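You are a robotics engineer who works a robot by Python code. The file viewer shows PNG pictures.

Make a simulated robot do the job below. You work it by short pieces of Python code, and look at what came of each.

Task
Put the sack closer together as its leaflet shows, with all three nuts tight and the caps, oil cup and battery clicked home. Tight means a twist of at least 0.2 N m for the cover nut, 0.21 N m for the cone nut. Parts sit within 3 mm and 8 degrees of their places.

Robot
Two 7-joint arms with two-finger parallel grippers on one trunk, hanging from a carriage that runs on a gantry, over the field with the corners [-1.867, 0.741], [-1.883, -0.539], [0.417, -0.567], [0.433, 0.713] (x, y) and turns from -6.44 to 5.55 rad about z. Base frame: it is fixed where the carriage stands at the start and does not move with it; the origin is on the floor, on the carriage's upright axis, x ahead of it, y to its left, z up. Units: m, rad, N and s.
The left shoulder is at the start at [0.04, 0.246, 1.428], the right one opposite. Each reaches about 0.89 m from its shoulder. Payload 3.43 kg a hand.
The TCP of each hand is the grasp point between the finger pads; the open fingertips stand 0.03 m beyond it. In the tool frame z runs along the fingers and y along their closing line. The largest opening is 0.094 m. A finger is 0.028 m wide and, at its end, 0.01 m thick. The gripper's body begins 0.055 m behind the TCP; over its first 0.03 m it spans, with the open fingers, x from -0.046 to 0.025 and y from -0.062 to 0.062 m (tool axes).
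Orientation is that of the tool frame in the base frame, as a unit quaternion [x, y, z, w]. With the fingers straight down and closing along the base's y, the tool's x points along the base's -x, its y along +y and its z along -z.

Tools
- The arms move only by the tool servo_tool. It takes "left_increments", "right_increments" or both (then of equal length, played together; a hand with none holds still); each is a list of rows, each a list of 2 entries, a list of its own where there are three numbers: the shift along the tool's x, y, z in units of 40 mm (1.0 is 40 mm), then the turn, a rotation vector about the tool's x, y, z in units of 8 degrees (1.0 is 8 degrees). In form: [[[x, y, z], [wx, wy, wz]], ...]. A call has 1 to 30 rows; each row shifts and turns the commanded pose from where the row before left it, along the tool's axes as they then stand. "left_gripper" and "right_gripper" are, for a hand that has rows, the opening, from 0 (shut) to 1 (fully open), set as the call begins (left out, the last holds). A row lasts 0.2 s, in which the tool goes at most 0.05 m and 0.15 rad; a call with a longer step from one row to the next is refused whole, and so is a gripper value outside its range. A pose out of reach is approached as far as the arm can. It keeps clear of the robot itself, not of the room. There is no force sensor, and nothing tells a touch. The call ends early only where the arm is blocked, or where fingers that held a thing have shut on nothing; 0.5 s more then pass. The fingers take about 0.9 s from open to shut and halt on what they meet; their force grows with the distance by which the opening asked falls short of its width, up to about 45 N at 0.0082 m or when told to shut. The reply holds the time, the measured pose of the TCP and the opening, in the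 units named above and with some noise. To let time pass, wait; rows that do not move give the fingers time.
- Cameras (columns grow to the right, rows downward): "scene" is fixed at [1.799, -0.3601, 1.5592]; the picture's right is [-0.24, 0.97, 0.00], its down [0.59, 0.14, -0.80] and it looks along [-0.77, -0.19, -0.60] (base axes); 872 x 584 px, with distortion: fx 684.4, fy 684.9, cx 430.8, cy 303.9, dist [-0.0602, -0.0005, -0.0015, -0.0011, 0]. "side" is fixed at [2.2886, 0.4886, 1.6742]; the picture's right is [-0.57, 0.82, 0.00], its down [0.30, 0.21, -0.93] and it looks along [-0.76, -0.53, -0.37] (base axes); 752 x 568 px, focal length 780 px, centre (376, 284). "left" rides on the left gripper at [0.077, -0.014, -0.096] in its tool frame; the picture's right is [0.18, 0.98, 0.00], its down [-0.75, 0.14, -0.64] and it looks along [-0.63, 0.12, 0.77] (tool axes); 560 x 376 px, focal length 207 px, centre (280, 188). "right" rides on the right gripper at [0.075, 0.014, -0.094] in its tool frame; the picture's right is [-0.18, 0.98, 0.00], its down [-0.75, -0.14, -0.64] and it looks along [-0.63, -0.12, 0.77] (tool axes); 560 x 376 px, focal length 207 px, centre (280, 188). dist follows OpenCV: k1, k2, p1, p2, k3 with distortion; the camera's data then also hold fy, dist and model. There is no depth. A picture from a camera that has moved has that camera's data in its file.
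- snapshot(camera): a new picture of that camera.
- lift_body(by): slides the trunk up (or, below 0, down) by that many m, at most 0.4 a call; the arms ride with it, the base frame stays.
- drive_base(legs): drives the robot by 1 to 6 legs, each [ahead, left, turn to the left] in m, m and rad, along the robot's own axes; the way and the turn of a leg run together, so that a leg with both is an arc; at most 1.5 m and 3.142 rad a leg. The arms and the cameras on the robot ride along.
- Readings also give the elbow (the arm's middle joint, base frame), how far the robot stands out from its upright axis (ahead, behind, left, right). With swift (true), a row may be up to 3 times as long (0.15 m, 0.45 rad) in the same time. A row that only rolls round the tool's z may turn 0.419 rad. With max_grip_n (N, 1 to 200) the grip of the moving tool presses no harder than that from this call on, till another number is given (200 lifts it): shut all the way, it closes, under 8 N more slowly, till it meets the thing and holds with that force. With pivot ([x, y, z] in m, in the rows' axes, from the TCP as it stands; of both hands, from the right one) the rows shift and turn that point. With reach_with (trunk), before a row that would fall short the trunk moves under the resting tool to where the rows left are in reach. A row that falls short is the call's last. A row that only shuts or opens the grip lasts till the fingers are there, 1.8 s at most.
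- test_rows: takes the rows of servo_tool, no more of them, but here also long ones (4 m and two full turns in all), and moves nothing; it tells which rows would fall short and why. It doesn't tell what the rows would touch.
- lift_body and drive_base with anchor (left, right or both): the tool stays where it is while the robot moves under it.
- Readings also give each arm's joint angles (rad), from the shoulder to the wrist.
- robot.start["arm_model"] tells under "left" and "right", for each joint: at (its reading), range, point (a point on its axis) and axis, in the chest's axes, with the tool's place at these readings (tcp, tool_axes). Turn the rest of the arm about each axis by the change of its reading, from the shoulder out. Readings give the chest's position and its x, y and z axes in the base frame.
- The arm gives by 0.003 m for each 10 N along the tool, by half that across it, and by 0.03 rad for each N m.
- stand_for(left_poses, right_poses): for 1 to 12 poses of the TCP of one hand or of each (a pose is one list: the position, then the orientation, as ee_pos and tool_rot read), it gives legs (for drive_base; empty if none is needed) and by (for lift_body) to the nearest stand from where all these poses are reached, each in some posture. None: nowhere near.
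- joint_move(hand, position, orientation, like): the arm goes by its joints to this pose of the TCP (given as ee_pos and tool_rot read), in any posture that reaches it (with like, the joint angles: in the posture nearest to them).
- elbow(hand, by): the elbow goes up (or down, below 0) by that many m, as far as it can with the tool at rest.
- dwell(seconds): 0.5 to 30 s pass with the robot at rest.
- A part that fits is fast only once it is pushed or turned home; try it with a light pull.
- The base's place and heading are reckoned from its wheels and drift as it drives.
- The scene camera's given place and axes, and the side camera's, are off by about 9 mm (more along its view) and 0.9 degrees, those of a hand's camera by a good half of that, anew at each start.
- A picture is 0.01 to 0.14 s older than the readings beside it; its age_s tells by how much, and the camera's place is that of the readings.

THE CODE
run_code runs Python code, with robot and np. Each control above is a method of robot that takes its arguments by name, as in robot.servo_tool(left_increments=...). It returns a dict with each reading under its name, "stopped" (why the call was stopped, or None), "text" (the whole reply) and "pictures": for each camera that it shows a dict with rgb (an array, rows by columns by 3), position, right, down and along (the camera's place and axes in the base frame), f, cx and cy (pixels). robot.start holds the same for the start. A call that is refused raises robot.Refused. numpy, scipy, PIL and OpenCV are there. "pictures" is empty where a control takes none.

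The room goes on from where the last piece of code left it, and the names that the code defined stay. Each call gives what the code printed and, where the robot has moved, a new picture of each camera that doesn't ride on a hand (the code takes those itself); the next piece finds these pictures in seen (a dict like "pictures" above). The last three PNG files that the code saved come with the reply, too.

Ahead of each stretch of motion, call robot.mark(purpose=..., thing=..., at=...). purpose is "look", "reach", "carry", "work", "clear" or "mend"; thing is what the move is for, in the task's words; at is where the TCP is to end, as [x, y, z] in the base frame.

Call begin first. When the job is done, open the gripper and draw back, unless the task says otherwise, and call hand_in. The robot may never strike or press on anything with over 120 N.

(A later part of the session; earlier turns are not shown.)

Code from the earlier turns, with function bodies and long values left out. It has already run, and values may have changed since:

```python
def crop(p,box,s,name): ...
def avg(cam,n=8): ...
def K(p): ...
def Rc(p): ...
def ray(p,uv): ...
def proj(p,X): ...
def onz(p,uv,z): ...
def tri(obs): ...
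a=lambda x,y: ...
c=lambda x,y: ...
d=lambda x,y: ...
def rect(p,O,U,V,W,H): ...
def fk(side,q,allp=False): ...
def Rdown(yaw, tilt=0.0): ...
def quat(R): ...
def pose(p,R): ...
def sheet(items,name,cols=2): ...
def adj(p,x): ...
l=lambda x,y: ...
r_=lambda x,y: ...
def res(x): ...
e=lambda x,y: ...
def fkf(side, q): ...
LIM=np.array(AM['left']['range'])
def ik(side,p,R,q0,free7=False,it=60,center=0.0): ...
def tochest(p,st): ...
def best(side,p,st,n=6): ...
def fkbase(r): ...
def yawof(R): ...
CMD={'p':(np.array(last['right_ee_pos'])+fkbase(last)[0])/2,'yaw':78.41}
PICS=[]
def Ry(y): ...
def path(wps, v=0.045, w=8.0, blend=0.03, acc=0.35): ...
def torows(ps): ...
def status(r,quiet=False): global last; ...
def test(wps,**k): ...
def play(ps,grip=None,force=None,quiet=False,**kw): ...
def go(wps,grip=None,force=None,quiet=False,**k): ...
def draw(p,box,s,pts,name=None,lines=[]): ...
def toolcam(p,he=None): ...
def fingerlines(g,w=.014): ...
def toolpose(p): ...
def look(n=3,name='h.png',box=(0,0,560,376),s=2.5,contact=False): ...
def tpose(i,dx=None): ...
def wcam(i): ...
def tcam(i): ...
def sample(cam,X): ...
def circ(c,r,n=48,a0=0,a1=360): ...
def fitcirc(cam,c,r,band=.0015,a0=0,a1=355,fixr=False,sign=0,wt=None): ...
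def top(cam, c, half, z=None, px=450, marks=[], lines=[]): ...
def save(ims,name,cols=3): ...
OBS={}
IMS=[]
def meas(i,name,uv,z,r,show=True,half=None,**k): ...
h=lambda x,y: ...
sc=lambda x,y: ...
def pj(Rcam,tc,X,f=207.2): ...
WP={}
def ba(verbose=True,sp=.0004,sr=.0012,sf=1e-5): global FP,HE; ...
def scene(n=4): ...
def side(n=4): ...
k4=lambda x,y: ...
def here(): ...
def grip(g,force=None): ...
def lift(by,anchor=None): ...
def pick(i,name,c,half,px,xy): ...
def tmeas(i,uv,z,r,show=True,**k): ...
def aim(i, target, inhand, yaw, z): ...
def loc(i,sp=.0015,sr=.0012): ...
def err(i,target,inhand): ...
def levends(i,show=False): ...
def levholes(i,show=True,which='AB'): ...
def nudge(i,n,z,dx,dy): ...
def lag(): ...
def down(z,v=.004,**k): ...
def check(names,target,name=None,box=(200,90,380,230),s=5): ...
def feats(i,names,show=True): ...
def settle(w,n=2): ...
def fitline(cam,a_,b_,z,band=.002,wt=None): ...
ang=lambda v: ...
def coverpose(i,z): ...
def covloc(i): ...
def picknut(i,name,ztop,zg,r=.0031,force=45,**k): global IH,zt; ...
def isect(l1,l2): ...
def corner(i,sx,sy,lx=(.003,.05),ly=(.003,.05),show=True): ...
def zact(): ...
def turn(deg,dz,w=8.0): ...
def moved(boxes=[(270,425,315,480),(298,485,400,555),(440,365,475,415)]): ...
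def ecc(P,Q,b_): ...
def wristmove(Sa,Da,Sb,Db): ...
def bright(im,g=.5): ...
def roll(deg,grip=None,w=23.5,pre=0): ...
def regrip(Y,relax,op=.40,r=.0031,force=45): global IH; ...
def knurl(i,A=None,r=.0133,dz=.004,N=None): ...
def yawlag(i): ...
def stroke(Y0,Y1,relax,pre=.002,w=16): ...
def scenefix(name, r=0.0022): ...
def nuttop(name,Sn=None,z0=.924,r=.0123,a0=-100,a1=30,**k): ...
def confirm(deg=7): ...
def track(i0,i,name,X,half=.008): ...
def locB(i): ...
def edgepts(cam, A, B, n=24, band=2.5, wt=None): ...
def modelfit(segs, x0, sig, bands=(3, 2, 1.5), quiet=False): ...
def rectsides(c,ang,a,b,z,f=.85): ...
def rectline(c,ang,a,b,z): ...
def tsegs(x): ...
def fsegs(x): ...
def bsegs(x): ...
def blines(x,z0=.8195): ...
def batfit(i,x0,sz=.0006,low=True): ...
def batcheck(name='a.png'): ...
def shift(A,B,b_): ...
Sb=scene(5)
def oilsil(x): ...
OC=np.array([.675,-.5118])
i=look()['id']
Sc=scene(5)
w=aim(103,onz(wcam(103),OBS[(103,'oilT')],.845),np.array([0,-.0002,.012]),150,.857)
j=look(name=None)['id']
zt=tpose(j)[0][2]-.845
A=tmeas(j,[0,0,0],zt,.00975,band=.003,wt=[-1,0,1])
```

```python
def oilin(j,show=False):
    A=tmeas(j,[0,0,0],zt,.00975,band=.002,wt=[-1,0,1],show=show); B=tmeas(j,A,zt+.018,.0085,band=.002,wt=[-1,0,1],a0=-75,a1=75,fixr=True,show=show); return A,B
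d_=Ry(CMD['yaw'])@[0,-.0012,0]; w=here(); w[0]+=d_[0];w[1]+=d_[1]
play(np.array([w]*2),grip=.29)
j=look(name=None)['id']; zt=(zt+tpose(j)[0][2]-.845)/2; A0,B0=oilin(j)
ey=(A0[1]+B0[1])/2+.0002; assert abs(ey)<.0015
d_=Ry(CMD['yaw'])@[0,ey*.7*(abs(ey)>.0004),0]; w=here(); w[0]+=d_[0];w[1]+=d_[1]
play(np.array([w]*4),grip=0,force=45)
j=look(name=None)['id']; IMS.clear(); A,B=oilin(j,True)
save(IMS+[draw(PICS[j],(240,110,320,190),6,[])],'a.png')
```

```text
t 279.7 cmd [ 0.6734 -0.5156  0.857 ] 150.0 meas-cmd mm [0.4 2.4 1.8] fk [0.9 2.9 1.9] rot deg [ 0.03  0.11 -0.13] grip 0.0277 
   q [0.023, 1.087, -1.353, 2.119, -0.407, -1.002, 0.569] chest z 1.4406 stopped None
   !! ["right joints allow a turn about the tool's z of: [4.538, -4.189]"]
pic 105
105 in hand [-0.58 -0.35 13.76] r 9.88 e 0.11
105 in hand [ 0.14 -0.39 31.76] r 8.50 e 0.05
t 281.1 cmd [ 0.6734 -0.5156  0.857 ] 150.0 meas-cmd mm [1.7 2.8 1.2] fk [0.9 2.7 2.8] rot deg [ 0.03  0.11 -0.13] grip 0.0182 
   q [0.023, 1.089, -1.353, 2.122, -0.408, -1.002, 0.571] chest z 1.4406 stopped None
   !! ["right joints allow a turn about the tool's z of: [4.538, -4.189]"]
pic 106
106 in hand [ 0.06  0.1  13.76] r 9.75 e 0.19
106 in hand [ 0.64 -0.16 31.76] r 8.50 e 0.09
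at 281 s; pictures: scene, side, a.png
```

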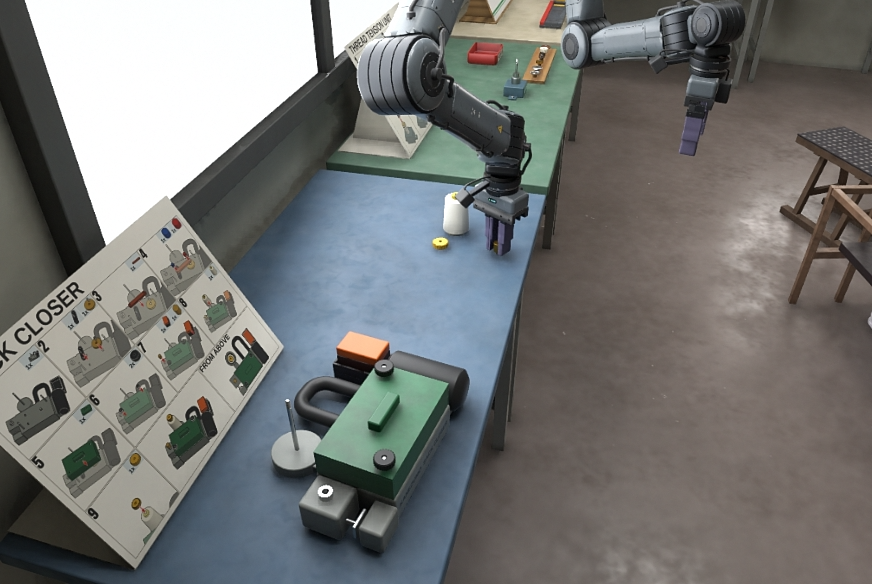

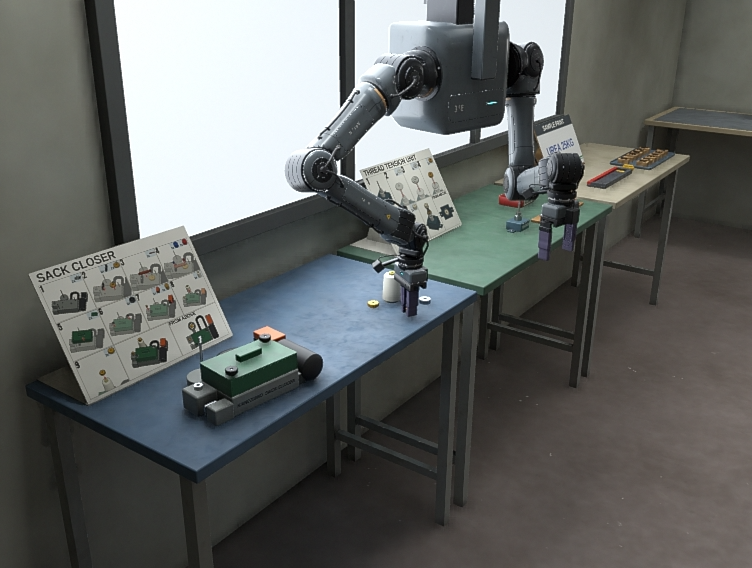

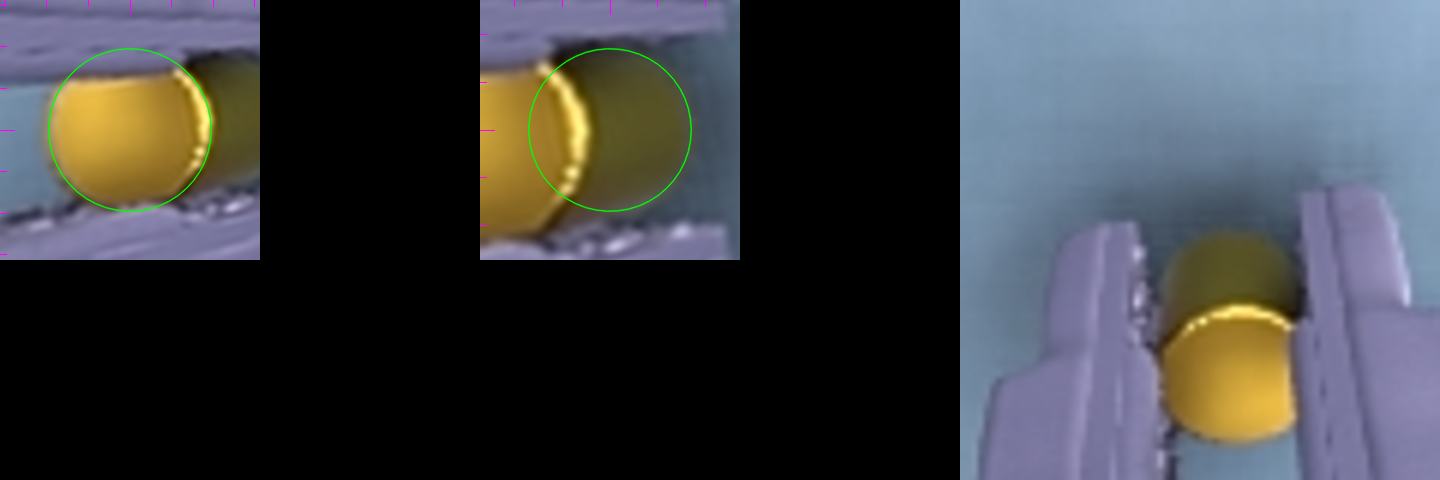

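```python
IH=np.array([.0003,-.0002,.0398]); SK=WP['sock']
robot.mark(purpose='carry',thing='oil cup',at=[float(SK[0]),float(SK[1]),.909])
p0=here(); wps=[[p0[0],p0[1],.96,150],[SK[0]-.001,SK[1]-.001,1.117,171]]
r=robot.test_rows(right_increments=torows(path(wps,blend=.06)))['text']; print(r); assert r.startswith('every')
go(wps,blend=.06)
lift(-.17)
i=look()['id']; IMS.clear(); A,B=oilin(i,True); feats(i,['sock','plate']); err(i,SK,IH)
save(IMS+[draw(PICS[i],(240,100,320,180),6,[])],'a.png',5)
```

```text
every row is in reach
t 285.4 cmd [ 1.3294 -0.6164  1.117 ] 171.0 meas-cmd mm [0.8 1.9 1.4] fk [0.7 1.3 0.9] rot deg [ 0.12  0.11 -0.06] grip 0.0182 
   q [-0.628, 1.761, -0.801, 0.677, -0.255, 1.035, -0.133] chest z 1.4397 stopped None
   !! ["right joints allow a turn about the tool's z of: [3.491, -3.665]"]
t 288.0 cmd [ 1.3294 -0.6164  0.947 ] 171.0 meas-cmd mm [0.7 3.3 3.8] fk [2.1 2.6 3.4] rot deg [ 0.12  0.11 -0.06] grip 0.0182 
   q [-0.627, 1.763, -0.799, 0.677, -0.262, 1.035, -0.138] chest z 1.2709 stopped None
pic 107
107 in hand [-0.15 -0.17 13.76] r 9.39 e 0.15
107 in hand [ 0.63  0.04 31.76] r 8.50 e 0.12
107 sock [ 1.3302 -0.6142  0.8778] r 4.02 e 0.05
107 plate [ 1.2462 -0.6921  0.8377] r 35.60 e 0.13
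in-hand point at [ 1.3312 -0.6132  0.9108] off target mm [0.75 2.15] yaw 171.04
at 288 s; pictures: scene, side, h.png
```

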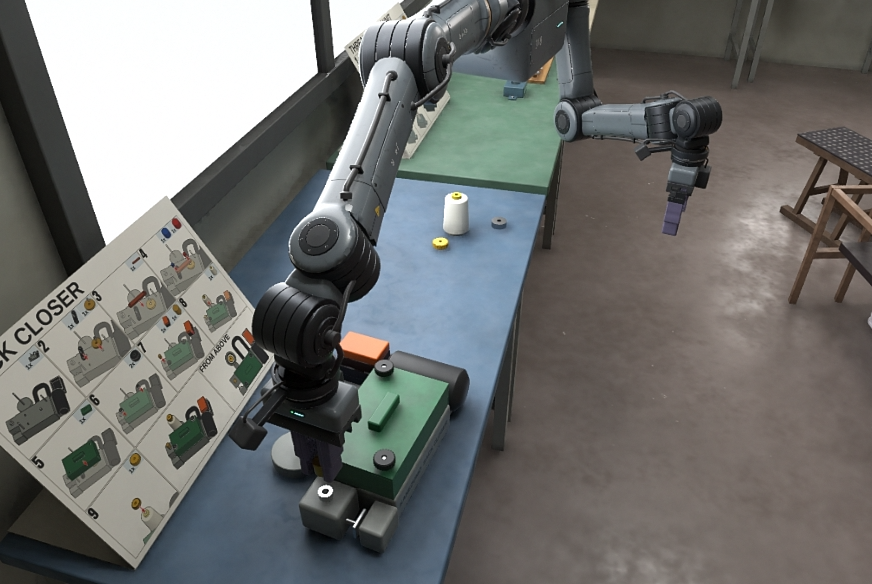

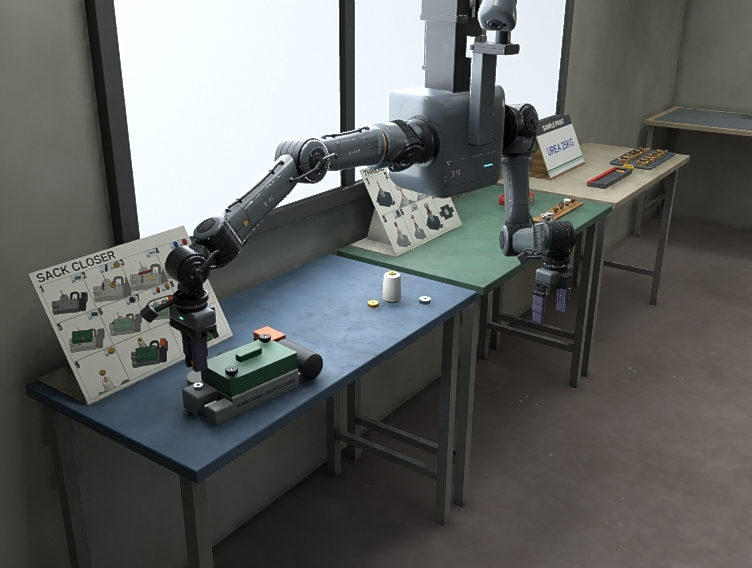

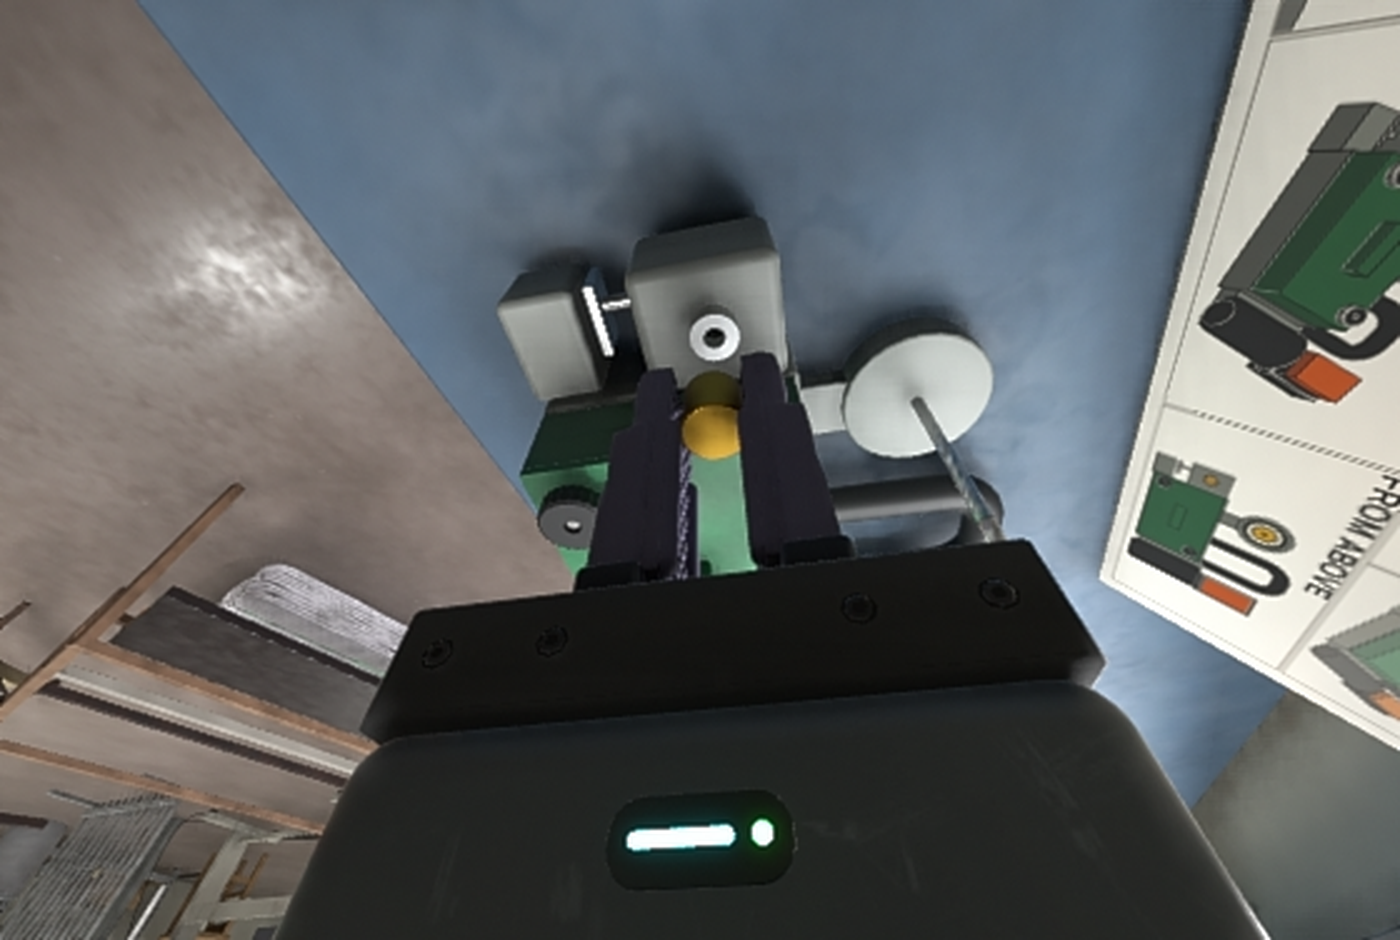

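```python
IMS.clear(); so=meas(107,None,SK,SK[2],.009,sign=-1,band=.002); _,RS,_=fitcirc(wcam(107),so,.009,sign=-1,band=.002)
def oilcheck():
    i=look(name=None,contact=True)['id']; IMS.clear(); c_=meas(i,'sock',SK,SK[2],RS,sign=-1,band=.002,a0=-75,a1=55,fixr=True); feats(i,['plate']); loc(i); A,B=oilin(i); X=err(i,SK,IH); print('lag %.1f'%(lag()*1e3))
    Sn=scene(4);u=proj(Sn,SK+[0,0,.01]).astype(int)
    save([bright(draw(PICS[i],(250,120,320,190),7,[])),bright(draw(Sn,(u[0]-35,u[1]-35,u[0]+35,u[1]+35),7,[]))]+IMS[:1],'a.png'); return X[:2]-SK[:2]
w=here(); go([[w[0]-.0009,w[1]-.0007,.919,171]],v=.012); e_=oilcheck()
```

```text
107 None [ 1.3302 -0.6143  0.8778] r 9.19 e 0.06
t 289.4 cmd [ 1.3285 -0.6171  0.919 ] 171.0 meas-cmd mm [0.3 1.7 3.6] fk [1.3 2.9 3.2] rot deg [ 0.01  0.11 -0.06] grip 0.0182 
   q [-0.904, 1.724, -0.579, 0.637, -0.154, 1.025, -0.047] chest z 1.2708 stopped None
   !! ["right joints allow a turn about the tool's z of: [3.316, -3.491]"]
pic 108
108 sock [ 1.3315 -0.6149  0.8778] r 9.19 e 0.26
108 plate [ 1.2462 -0.6925  0.8377] r 35.45 e 0.14
loc 108 [-0.91 -0.47 -0.08  0.16 -0.39  0.43] [('sock', 0.24), ('plate', 0.9)]
108 in hand [-0.44 -0.28 13.76] r 9.62 e 0.26
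108 in hand [ 0.95 -0.04 31.76] r 8.50 e 0.15
in-hand point at [ 1.3288 -0.6151  0.8825] off target mm [-1.68  0.3 ] yaw 170.94
lag 3.4
at 289 s; pictures: scene, side, a.png
```

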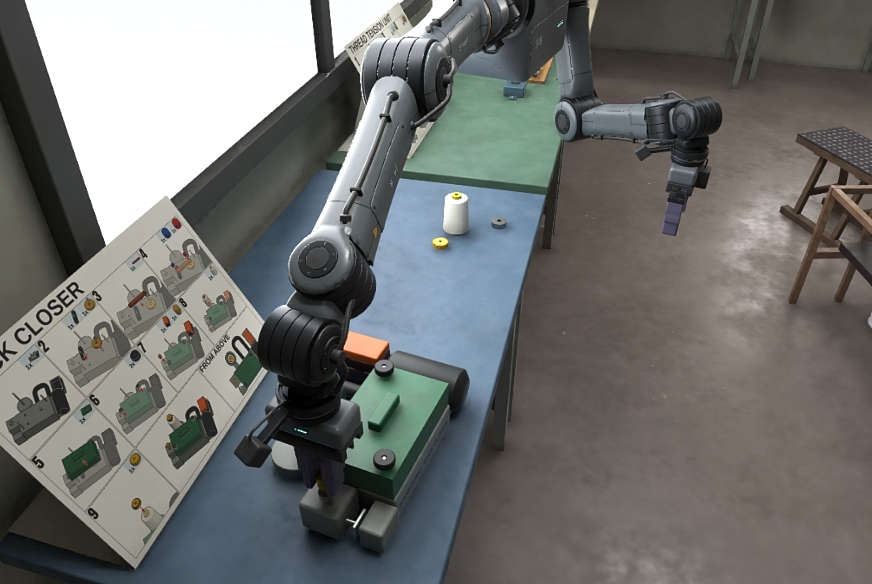

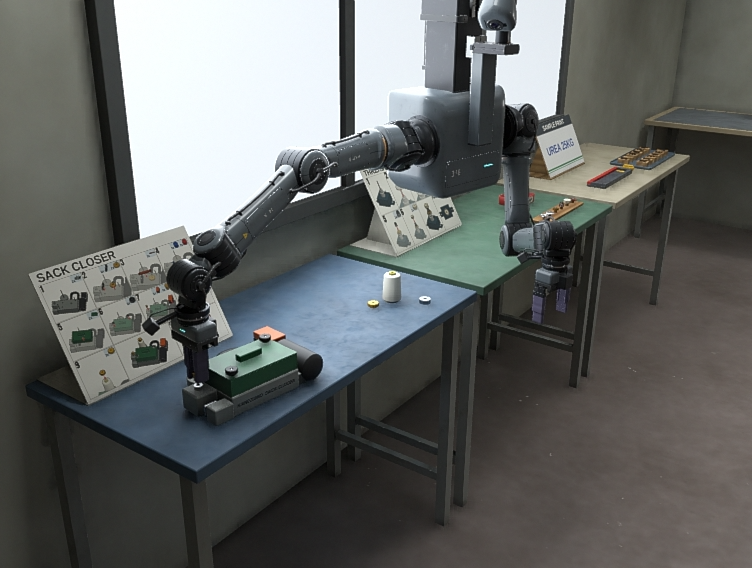

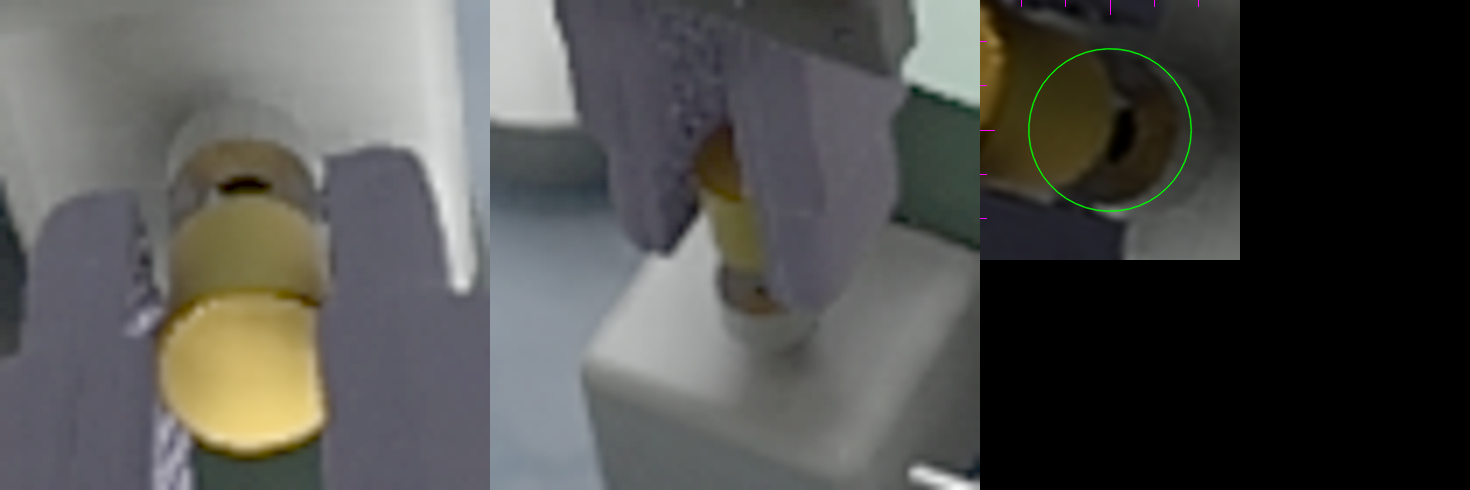

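```python
def oilcheck():
    i=look(name=None,contact=True)['id']; IMS.clear(); pl=meas(i,'plate',WP['plate'],WP['plate'][2],.0355,band=.002,sign=-1,a0=190,a1=390,show=False); sk=pl+[1.3302-1.2462,-.6142+.6921,0]; sk[2]=SK[2]
    A,B=oilin(i); X=err(i,sk,IH); print('lag %.1f'%(lag()*1e3))
    Sn=scene(4);u=proj(Sn,SK+[0,0,.01]).astype(int);Dn=side(4);v=proj(Dn,SK+[0,0,.01]).astype(int); PICS[i]['S']=Sn;PICS[i]['D']=Dn
    save([bright(draw(PICS[i],(250,120,320,190),7,[])),bright(draw(Sn,(u[0]-35,u[1]-35,u[0]+35,u[1]+35),7,[])),bright(draw(Dn,(v[0]-24,v[1]-24,v[0]+25,v[1]+25),10,[])),top(wcam(i),sk,.015,px=300,marks=[(sk,RS)])],'a.png',4); return X[:2]-sk[:2]
w=here(); go([[w[0]+.0003,w[1],.916,171],[w[0]+.0003,w[1],.9095,171]],v=.003,blend=.001); e_=oilcheck()
```

```text
t 291.0 cmd [ 1.3288 -0.6171  0.9095] 171.0 meas-cmd mm [0.4 1.5 2.3] fk [1.4 0.9 2.3] rot deg [ 0.01  0.11 -0.06] grip 0.0182 
   q [-1.087, 1.71, -0.436, 0.607, -0.084, 1.028, 0.01] chest z 1.2708 stopped None
   !! ["right joints allow a turn about the tool's z of: [3.142, -3.316]"]
pic 109
109 plate [ 1.2465 -0.6931  0.8377] r 35.42 e 0.14
109 in hand [-0.38 -0.34 13.76] r 9.64 e 0.38
109 in hand [ 1.16  0.03 31.76] r 8.50 e 0.10
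in-hand point at [ 1.33   -0.6157  0.872 ] off target mm [-0.44 -0.5 ] yaw 170.94
lag 2.3
at 291 s; pictures: scene, side, a.png
```

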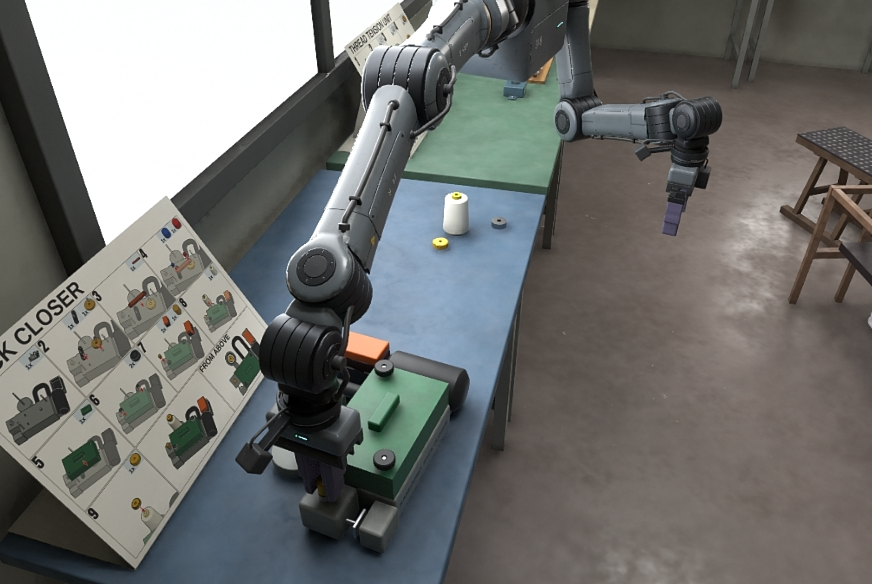

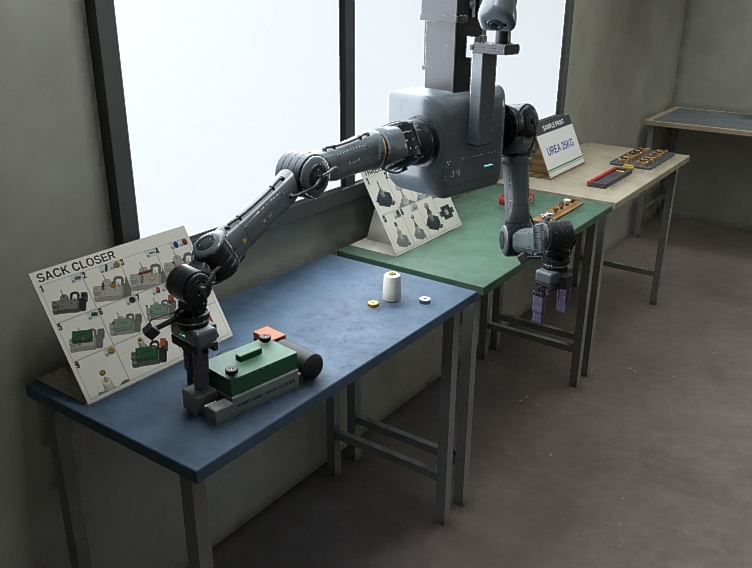

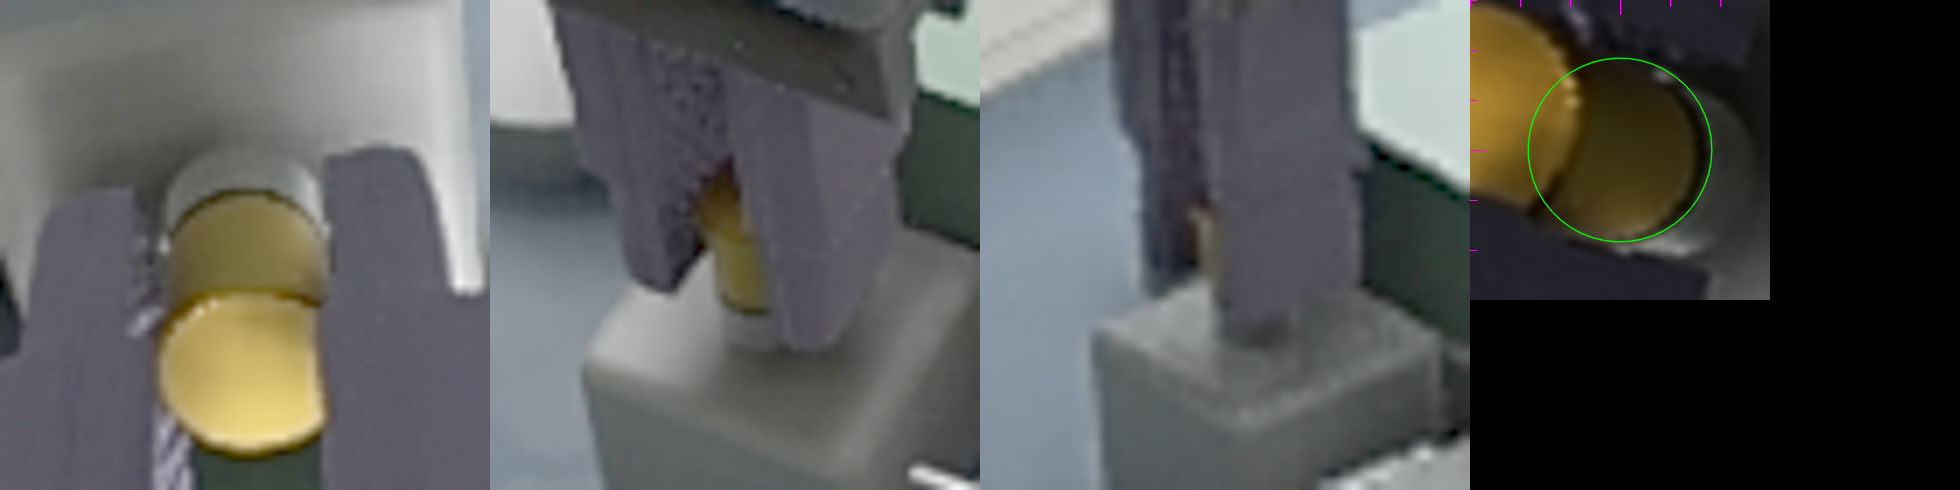

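```python
print(LIM[:4].tolist())
w=here(); r=robot.test_rows(right_increments=torows(path([[w[0],w[1],.9005,171]],v=.002)))['text']; print(r); assert r.startswith('every')
robot.mark(purpose='work',thing='oil cup',at=[float(SK[0]),float(SK[1]),.909])
go([[w[0]+.0002,w[1]+.0002,.9005,171]],v=.002); e_=oilcheck(); moved()
```

```text
[[-1.15192, 2.96706], [-0.40143, 2.56563], [-2.56563, 2.56563], [0.03491, 2.51327]]
every row is in reach
t 292.6 cmd [ 1.329  -0.6169  0.9005] 171.0 meas-cmd mm [0.3 2.1 9.4] fk [1.3 1.3 9.6] rot deg [-0.22  0.13 -0.18] grip 0.0182 
   q [-1.154, 1.714, -0.384, 0.6, -0.066, 1.031, 0.031] chest z 1.2706 stopped None
   !! ["right joints allow a turn about the tool's z of: [3.142, -3.142]"]
pic 110
110 plate [ 1.2461 -0.6929  0.8377] r 35.40 e 0.19
110 in hand [-0.5  -0.25 13.76] r 9.66 e 0.33
110 in hand [ 0.56  0.09 31.76] r 8.50 e 0.10
in-hand point at [ 1.33   -0.6152  0.8702] off target mm [-0.03 -0.28] yaw 170.91
lag 9.5
   machine shift px [array([0.54, 3.91], dtype=float32), array([-0.2,  0.5], dtype=float32), array([ 0.12, -0.02], dtype=float32)]
at 293 s; pictures: scene, side, a.png
```

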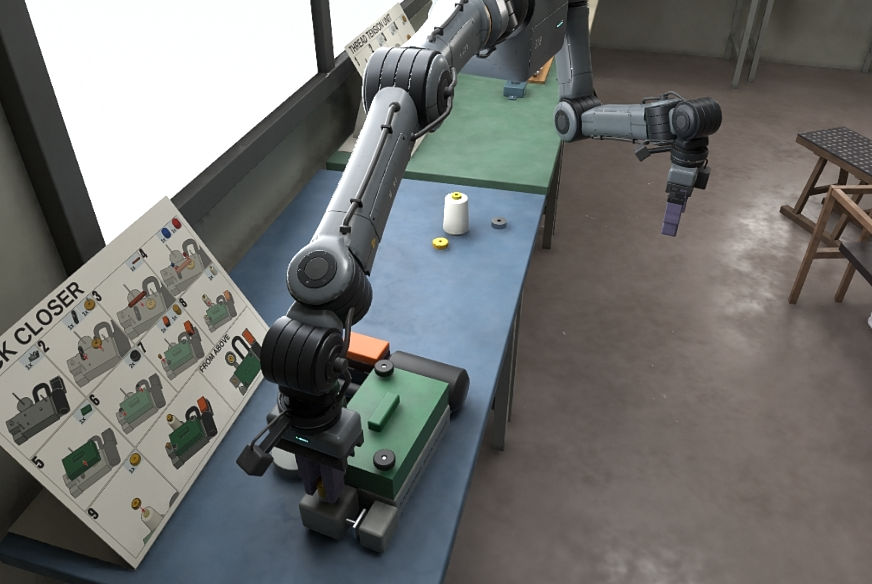

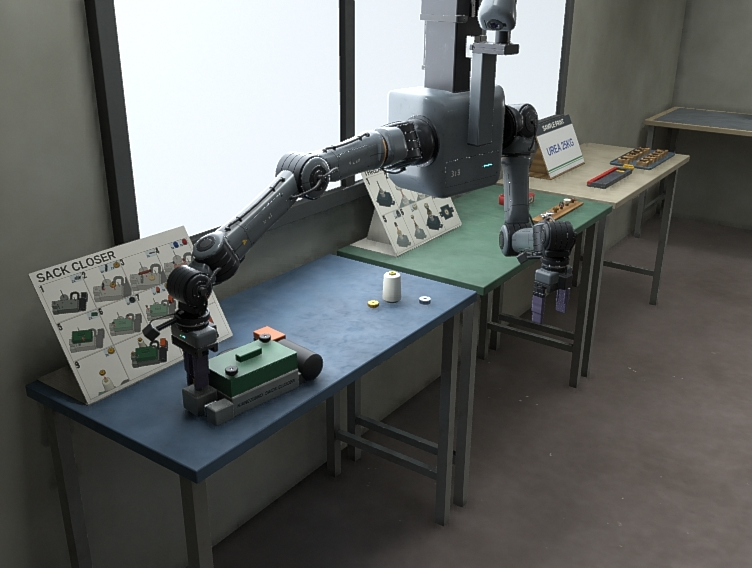

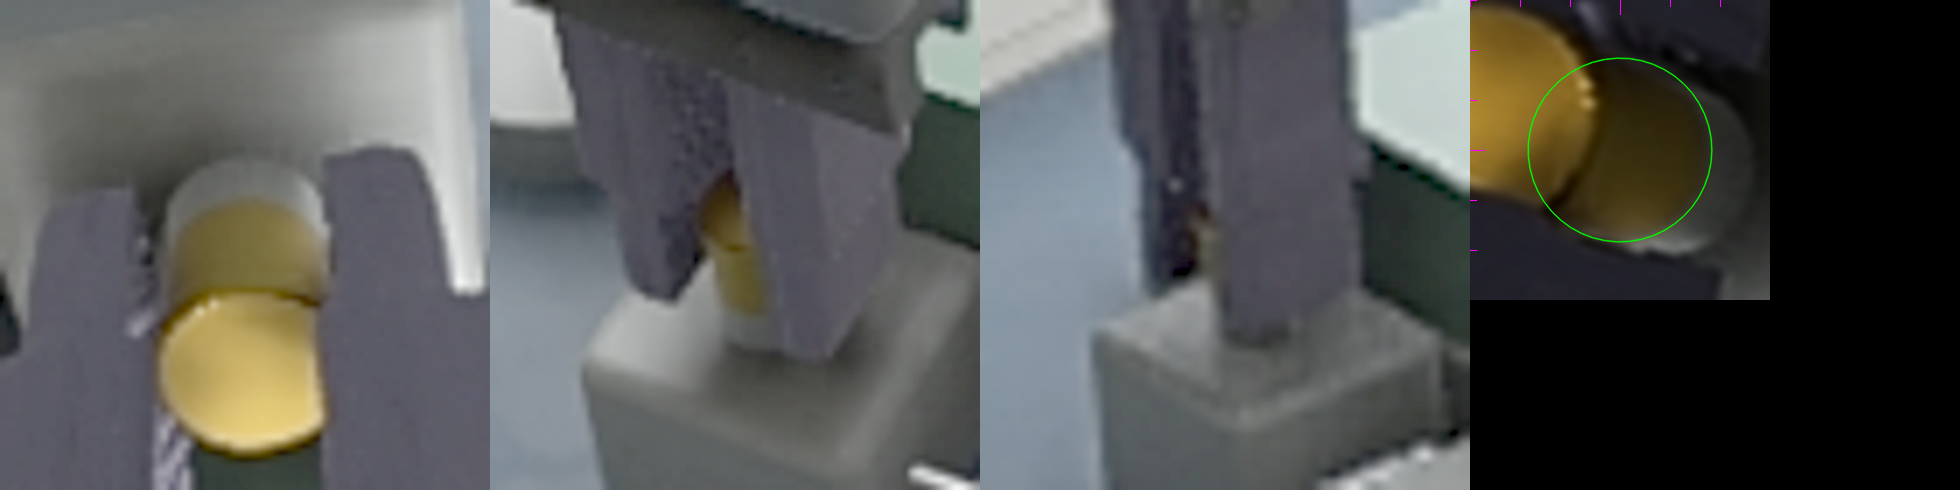

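```python
w=here(); play(np.array([[w[0],w[1],z,171] for z in (.903,.9055,.9072,.9072)]),grip=0,force=3)
down(.913,v=.002); oilcheck()
u=proj(PICS[110]['S'],SK).astype(int); print(u)
save([bright(draw(PICS[i],(250,120,320,190),7,[])) for i in (110,111)]+[bright(draw(PICS[i]['S'],(u[0]-20,u[1]-28,u[0]+20,u[1]+12),12,[])) for i in (110,111)],'a.png',4)
```

```text
t 293.6 cmd [ 1.329  -0.6169  0.9072] 171.0 meas-cmd mm [-0.4  2.   4.4] fk [0.2 2.  3.5] rot deg [-0.02 -0.23 -0.18] grip 0.0196 
   q [-1.033, 1.714, -0.476, 0.628, -0.103, 1.009, -0.002] chest z 1.2704 stopped None
   !! ["right joints allow a turn about the tool's z of: [3.142, -3.316]"]
t 294.9 cmd [ 1.329  -0.6169  0.913 ] 171.0 meas-cmd mm [-2.6  3.7  3.7] fk [-2.5  2.8  3.9] rot deg [ 0.11 -0.12 -0.29] grip 0.0195 
   q [-0.904, 1.723, -0.581, 0.654, -0.148, 1.002, -0.04] chest z 1.2716 stopped None
   !! ["right joints allow a turn about the tool's z of: [3.316, -3.316]"]
pic 111
111 plate [ 1.2446 -0.6924  0.8377] r 35.79 e 0.16
111 in hand [ 1.28 -2.45 13.76] r 9.83 e 0.48
111 in hand [-1.98 -3.19 31.76] r 8.50 e 0.10
in-hand point at [ 1.3269 -0.6135  0.877 ] off target mm [-1.68  0.99] yaw 170.85
lag 3.8
[322 492]
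at 295 s; pictures: scene, side, a.png
```

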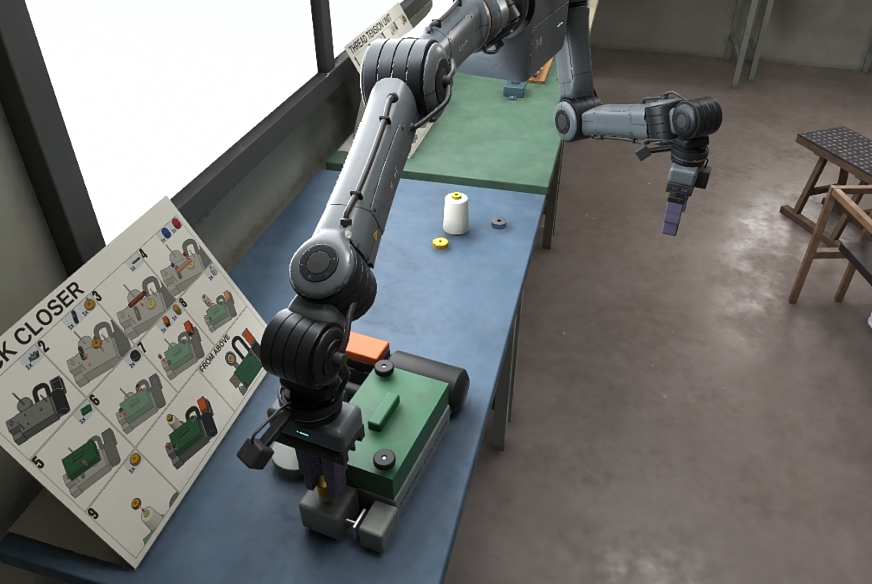

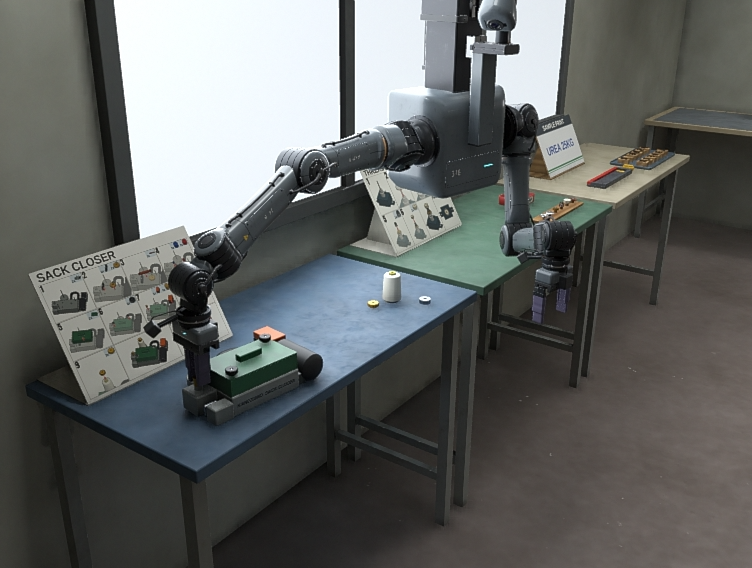

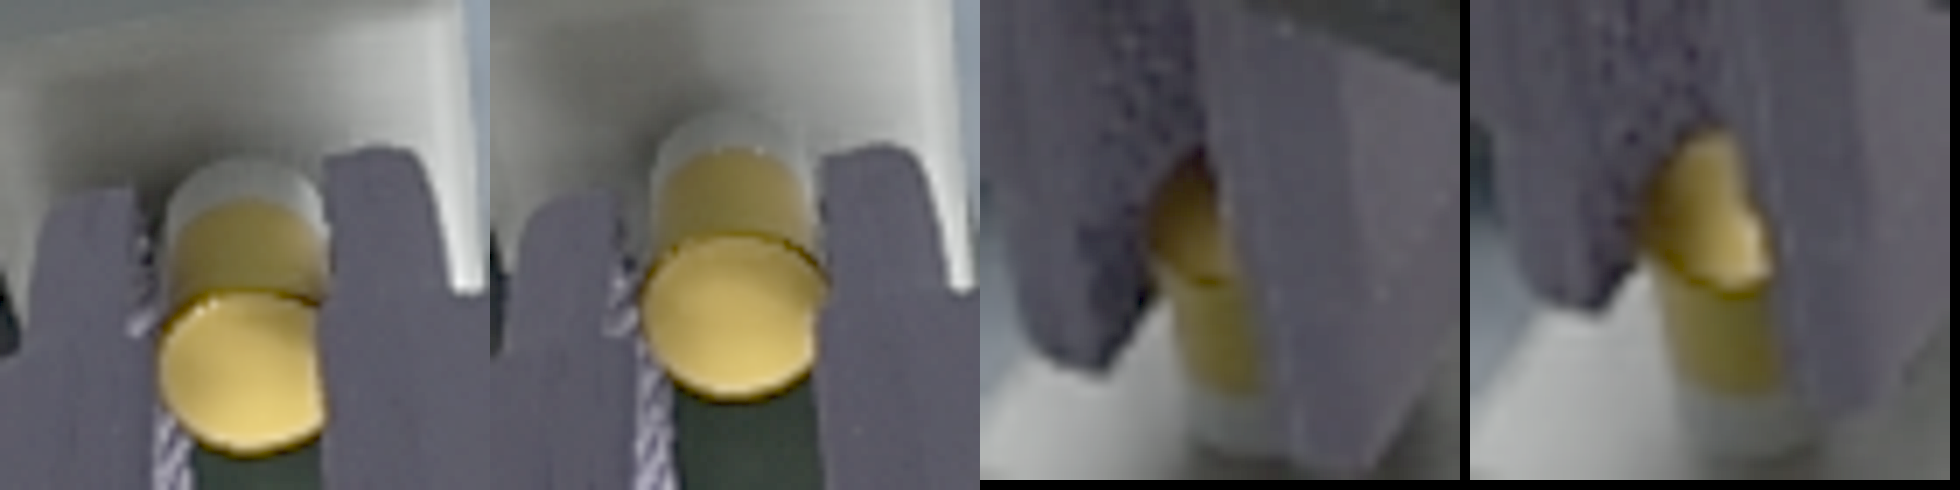

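```python
robot.mark(purpose='clear',thing='oil cup',at=[1.329,-.617,1.123])
play(np.array([here()]*3),grip=.36,force=45,quiet=True)
lift(.21)
i=look()['id']; IMS.clear()
Sn=scene(5);Dn=side(5);X=np.array([.607,-.612,.865]);ims=[]
for c_,hw in [(Sn,30),(Dn,24)]+[(wcam(k),h_) for k,h_ in ((103,90),(76,70),(59,50),(22,40))]:
    u=proj(c_,X).astype(int); ims.append(draw(c_,(u[0]-hw,u[1]-hw,u[0]+hw,u[1]+hw),280/hw,[]))
save(ims,'a.png',3)
```

```text
!! ["right joints allow a turn about the tool's z of: [3.316, -3.316]"]
t 299.2 cmd [ 1.329  -0.6169  1.123 ] 171.0 meas-cmd mm [-1.7  1.7  3.8] fk [-2.3  1.4  3.8] rot deg [ 0.11 -0.12 -0.29] grip 0.0333 
   q [-0.904, 1.717, -0.553, 0.646, -0.201, 1.005, -0.086] chest z 1.4809 stopped None
pic 112
at 299 s; pictures: scene, side, h.png, a.png
```

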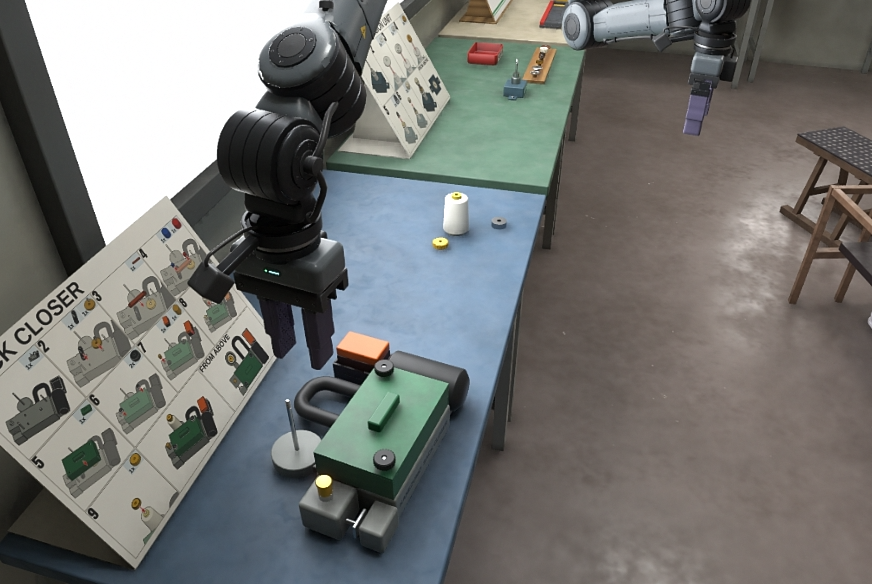

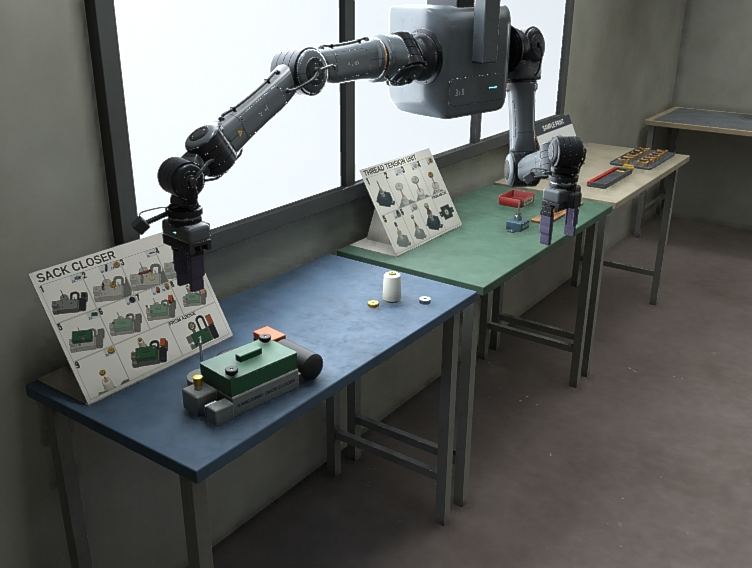

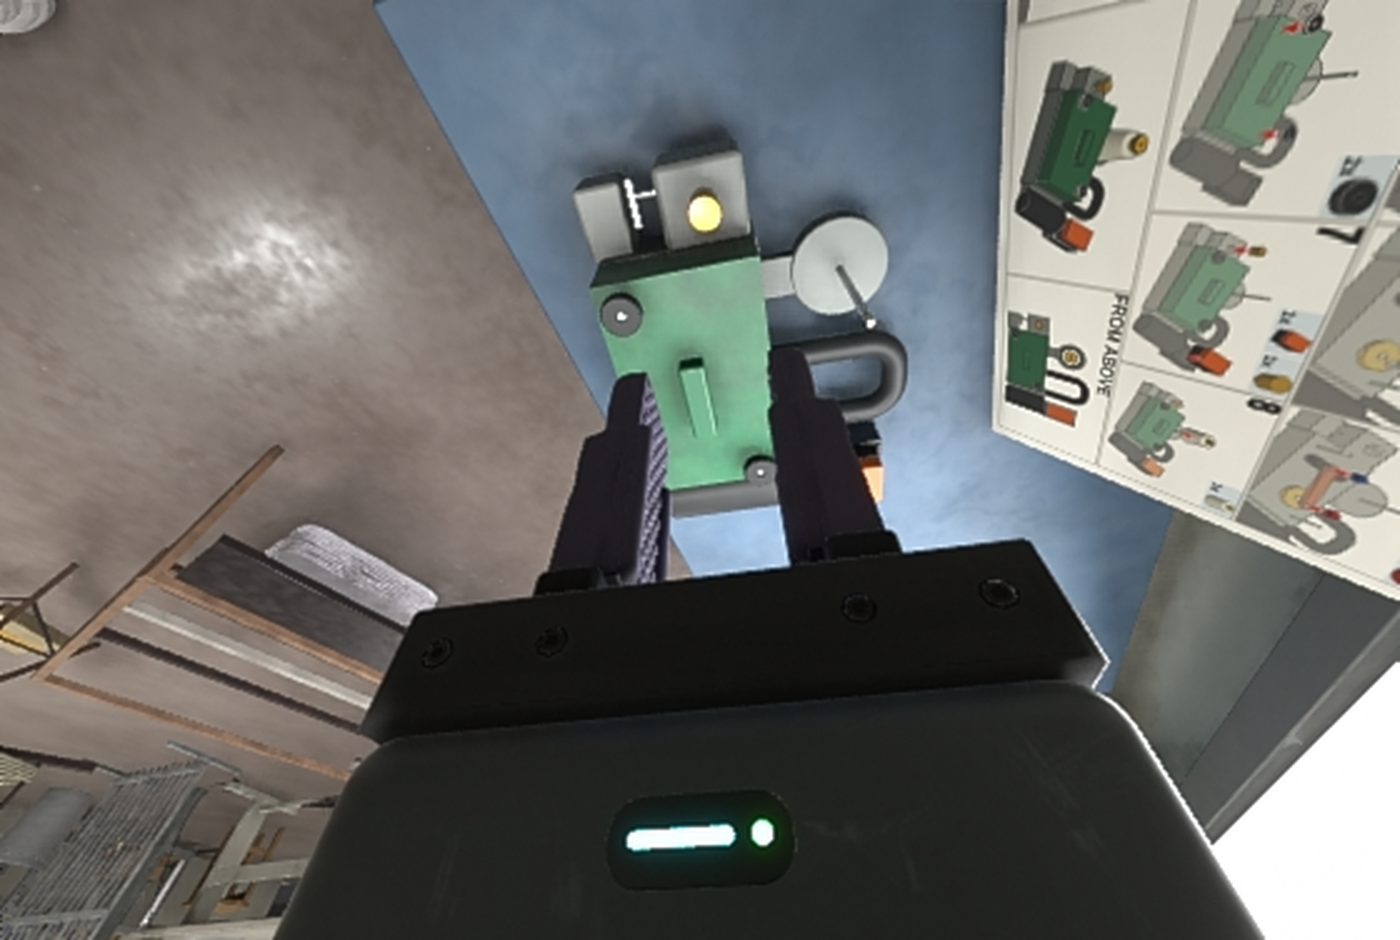

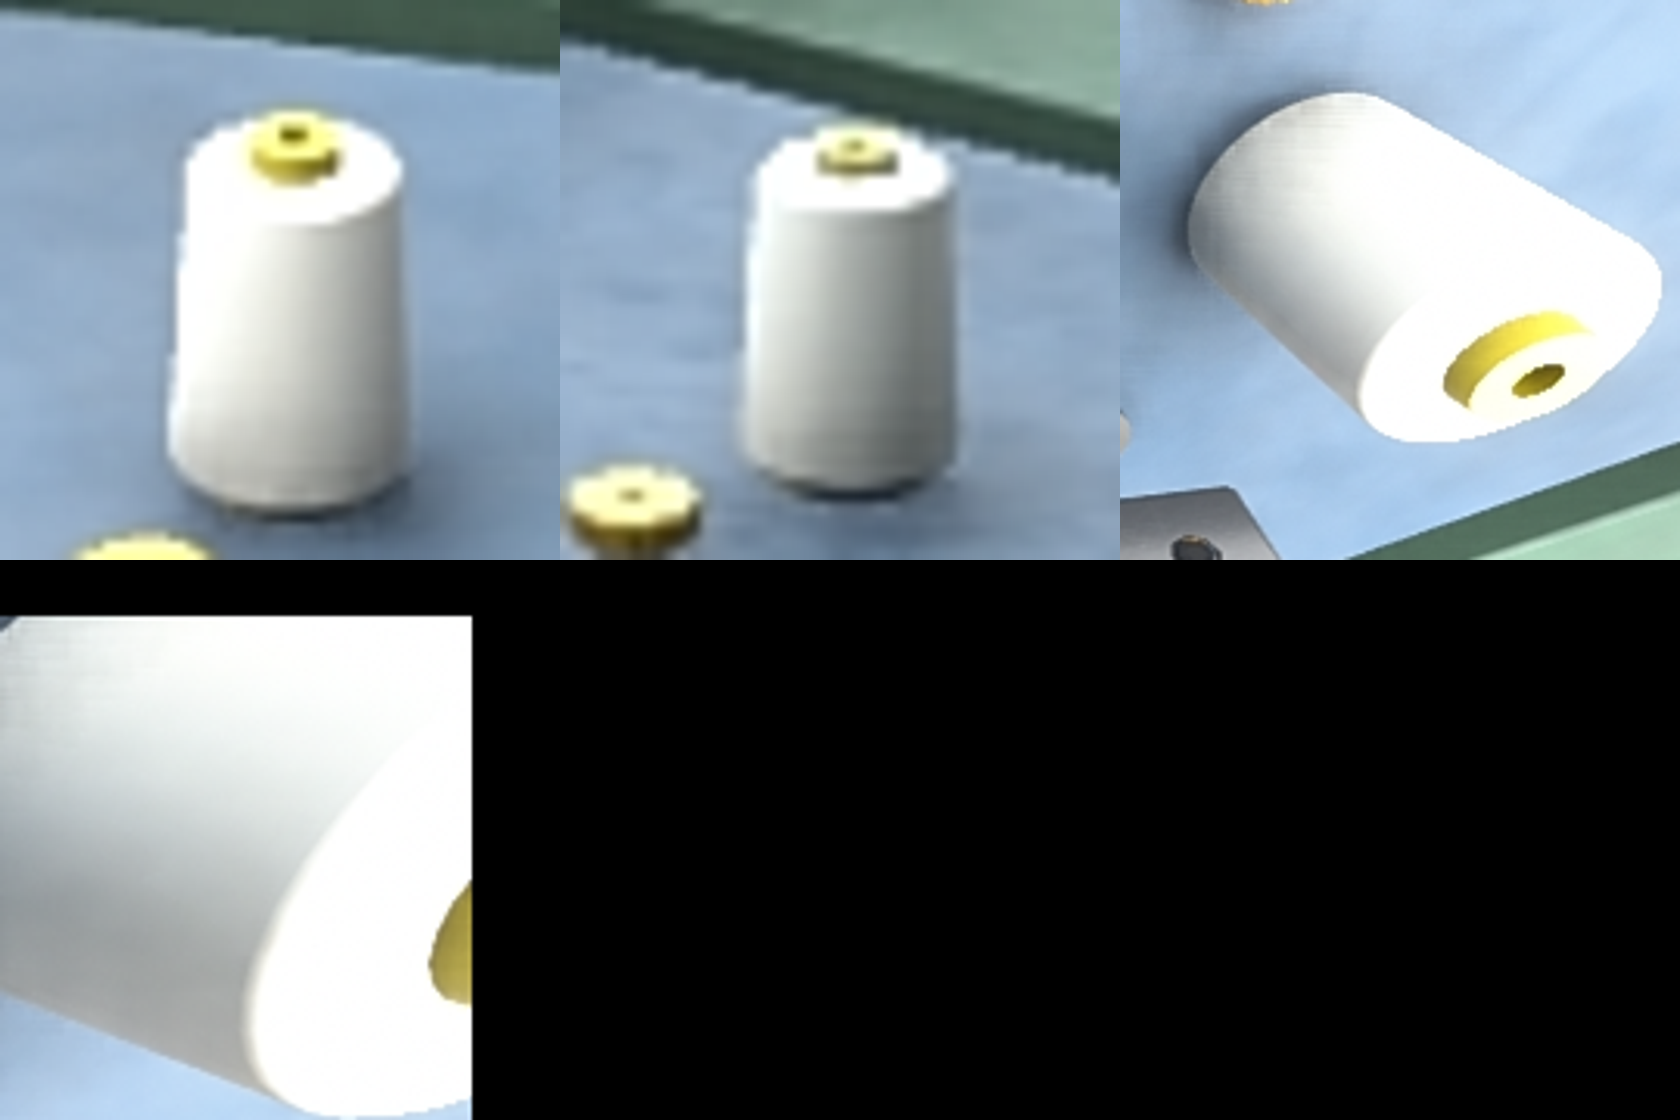

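```python
u=proj(Sn,X).astype(int);v=proj(Dn,X).astype(int)
CT,e_=tri([(Sn,u-30+np.array([293,134])*30/280),(Dn,v-24+np.array([294,146])*24/280),(wcam(103),np.array([1273,453])/2.5)]);print(CT,e_)
IMS.clear(); c_=meas(103,'cone',CT,CT[2],.003,sign=1)
def conel(c): return [circ(np.r_[c[:2],c[2]-dz],r) for dz,r in((0,.009),(.005,.0225),(.075,.027),(CT[2]-.819,.02))]
ims=[]
for cm,hw in [(Sn,30),(Dn,24),(wcam(103),90)]:
    u=proj(cm,X).astype(int); ims.append(draw(cm,(u[0]-hw,u[1]-hw,u[0]+hw,u[1]+hw),280/hw,[],lines=conel(c_)))
for i in (94,107,112,79,80):
    cm=wcam(i);u=proj(cm,WP['spin']-[0,0,.01]).astype(int);hw=20; ims.append(draw(cm,(u[0]-hw,u[1]-hw,u[0]+hw,u[1]+hw),280/hw,[],lines=[circ(WP['spin'],.0025)]))
u=proj(Sn,WP['spin']-[0,0,.04]).astype(int);hw=35; ims.append(draw(Sn,(u[0]-hw,u[1]-hw,u[0]+hw,u[1]+hw),280/hw,[],lines=[circ(WP['spin'],.0025)]))
save(ims,'a.png',3)
test([[CT[0],CT[1],1.03,171],[CT[0],CT[1],.885,171]])
```

```text
[ 0.6095 -0.6102  0.9032] [array([-0.3,  0.5]), array([-0.1, -0.1]), array([-1.1,  2. ])]
103 cone [ 0.6106 -0.6109  0.9032] r 3.68 e 0.13
right hand would fall short: row 14, 15, 16, 17 (row 14: joint 4 at its end (1 is at the shoulder); short by 0.044 m and 0.0 rad; another posture of the arm reaches the last pose; with reach_with the robot looks for a place from which the rows are in reach)
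at 299 s; pictures: scene, side, a.png
```

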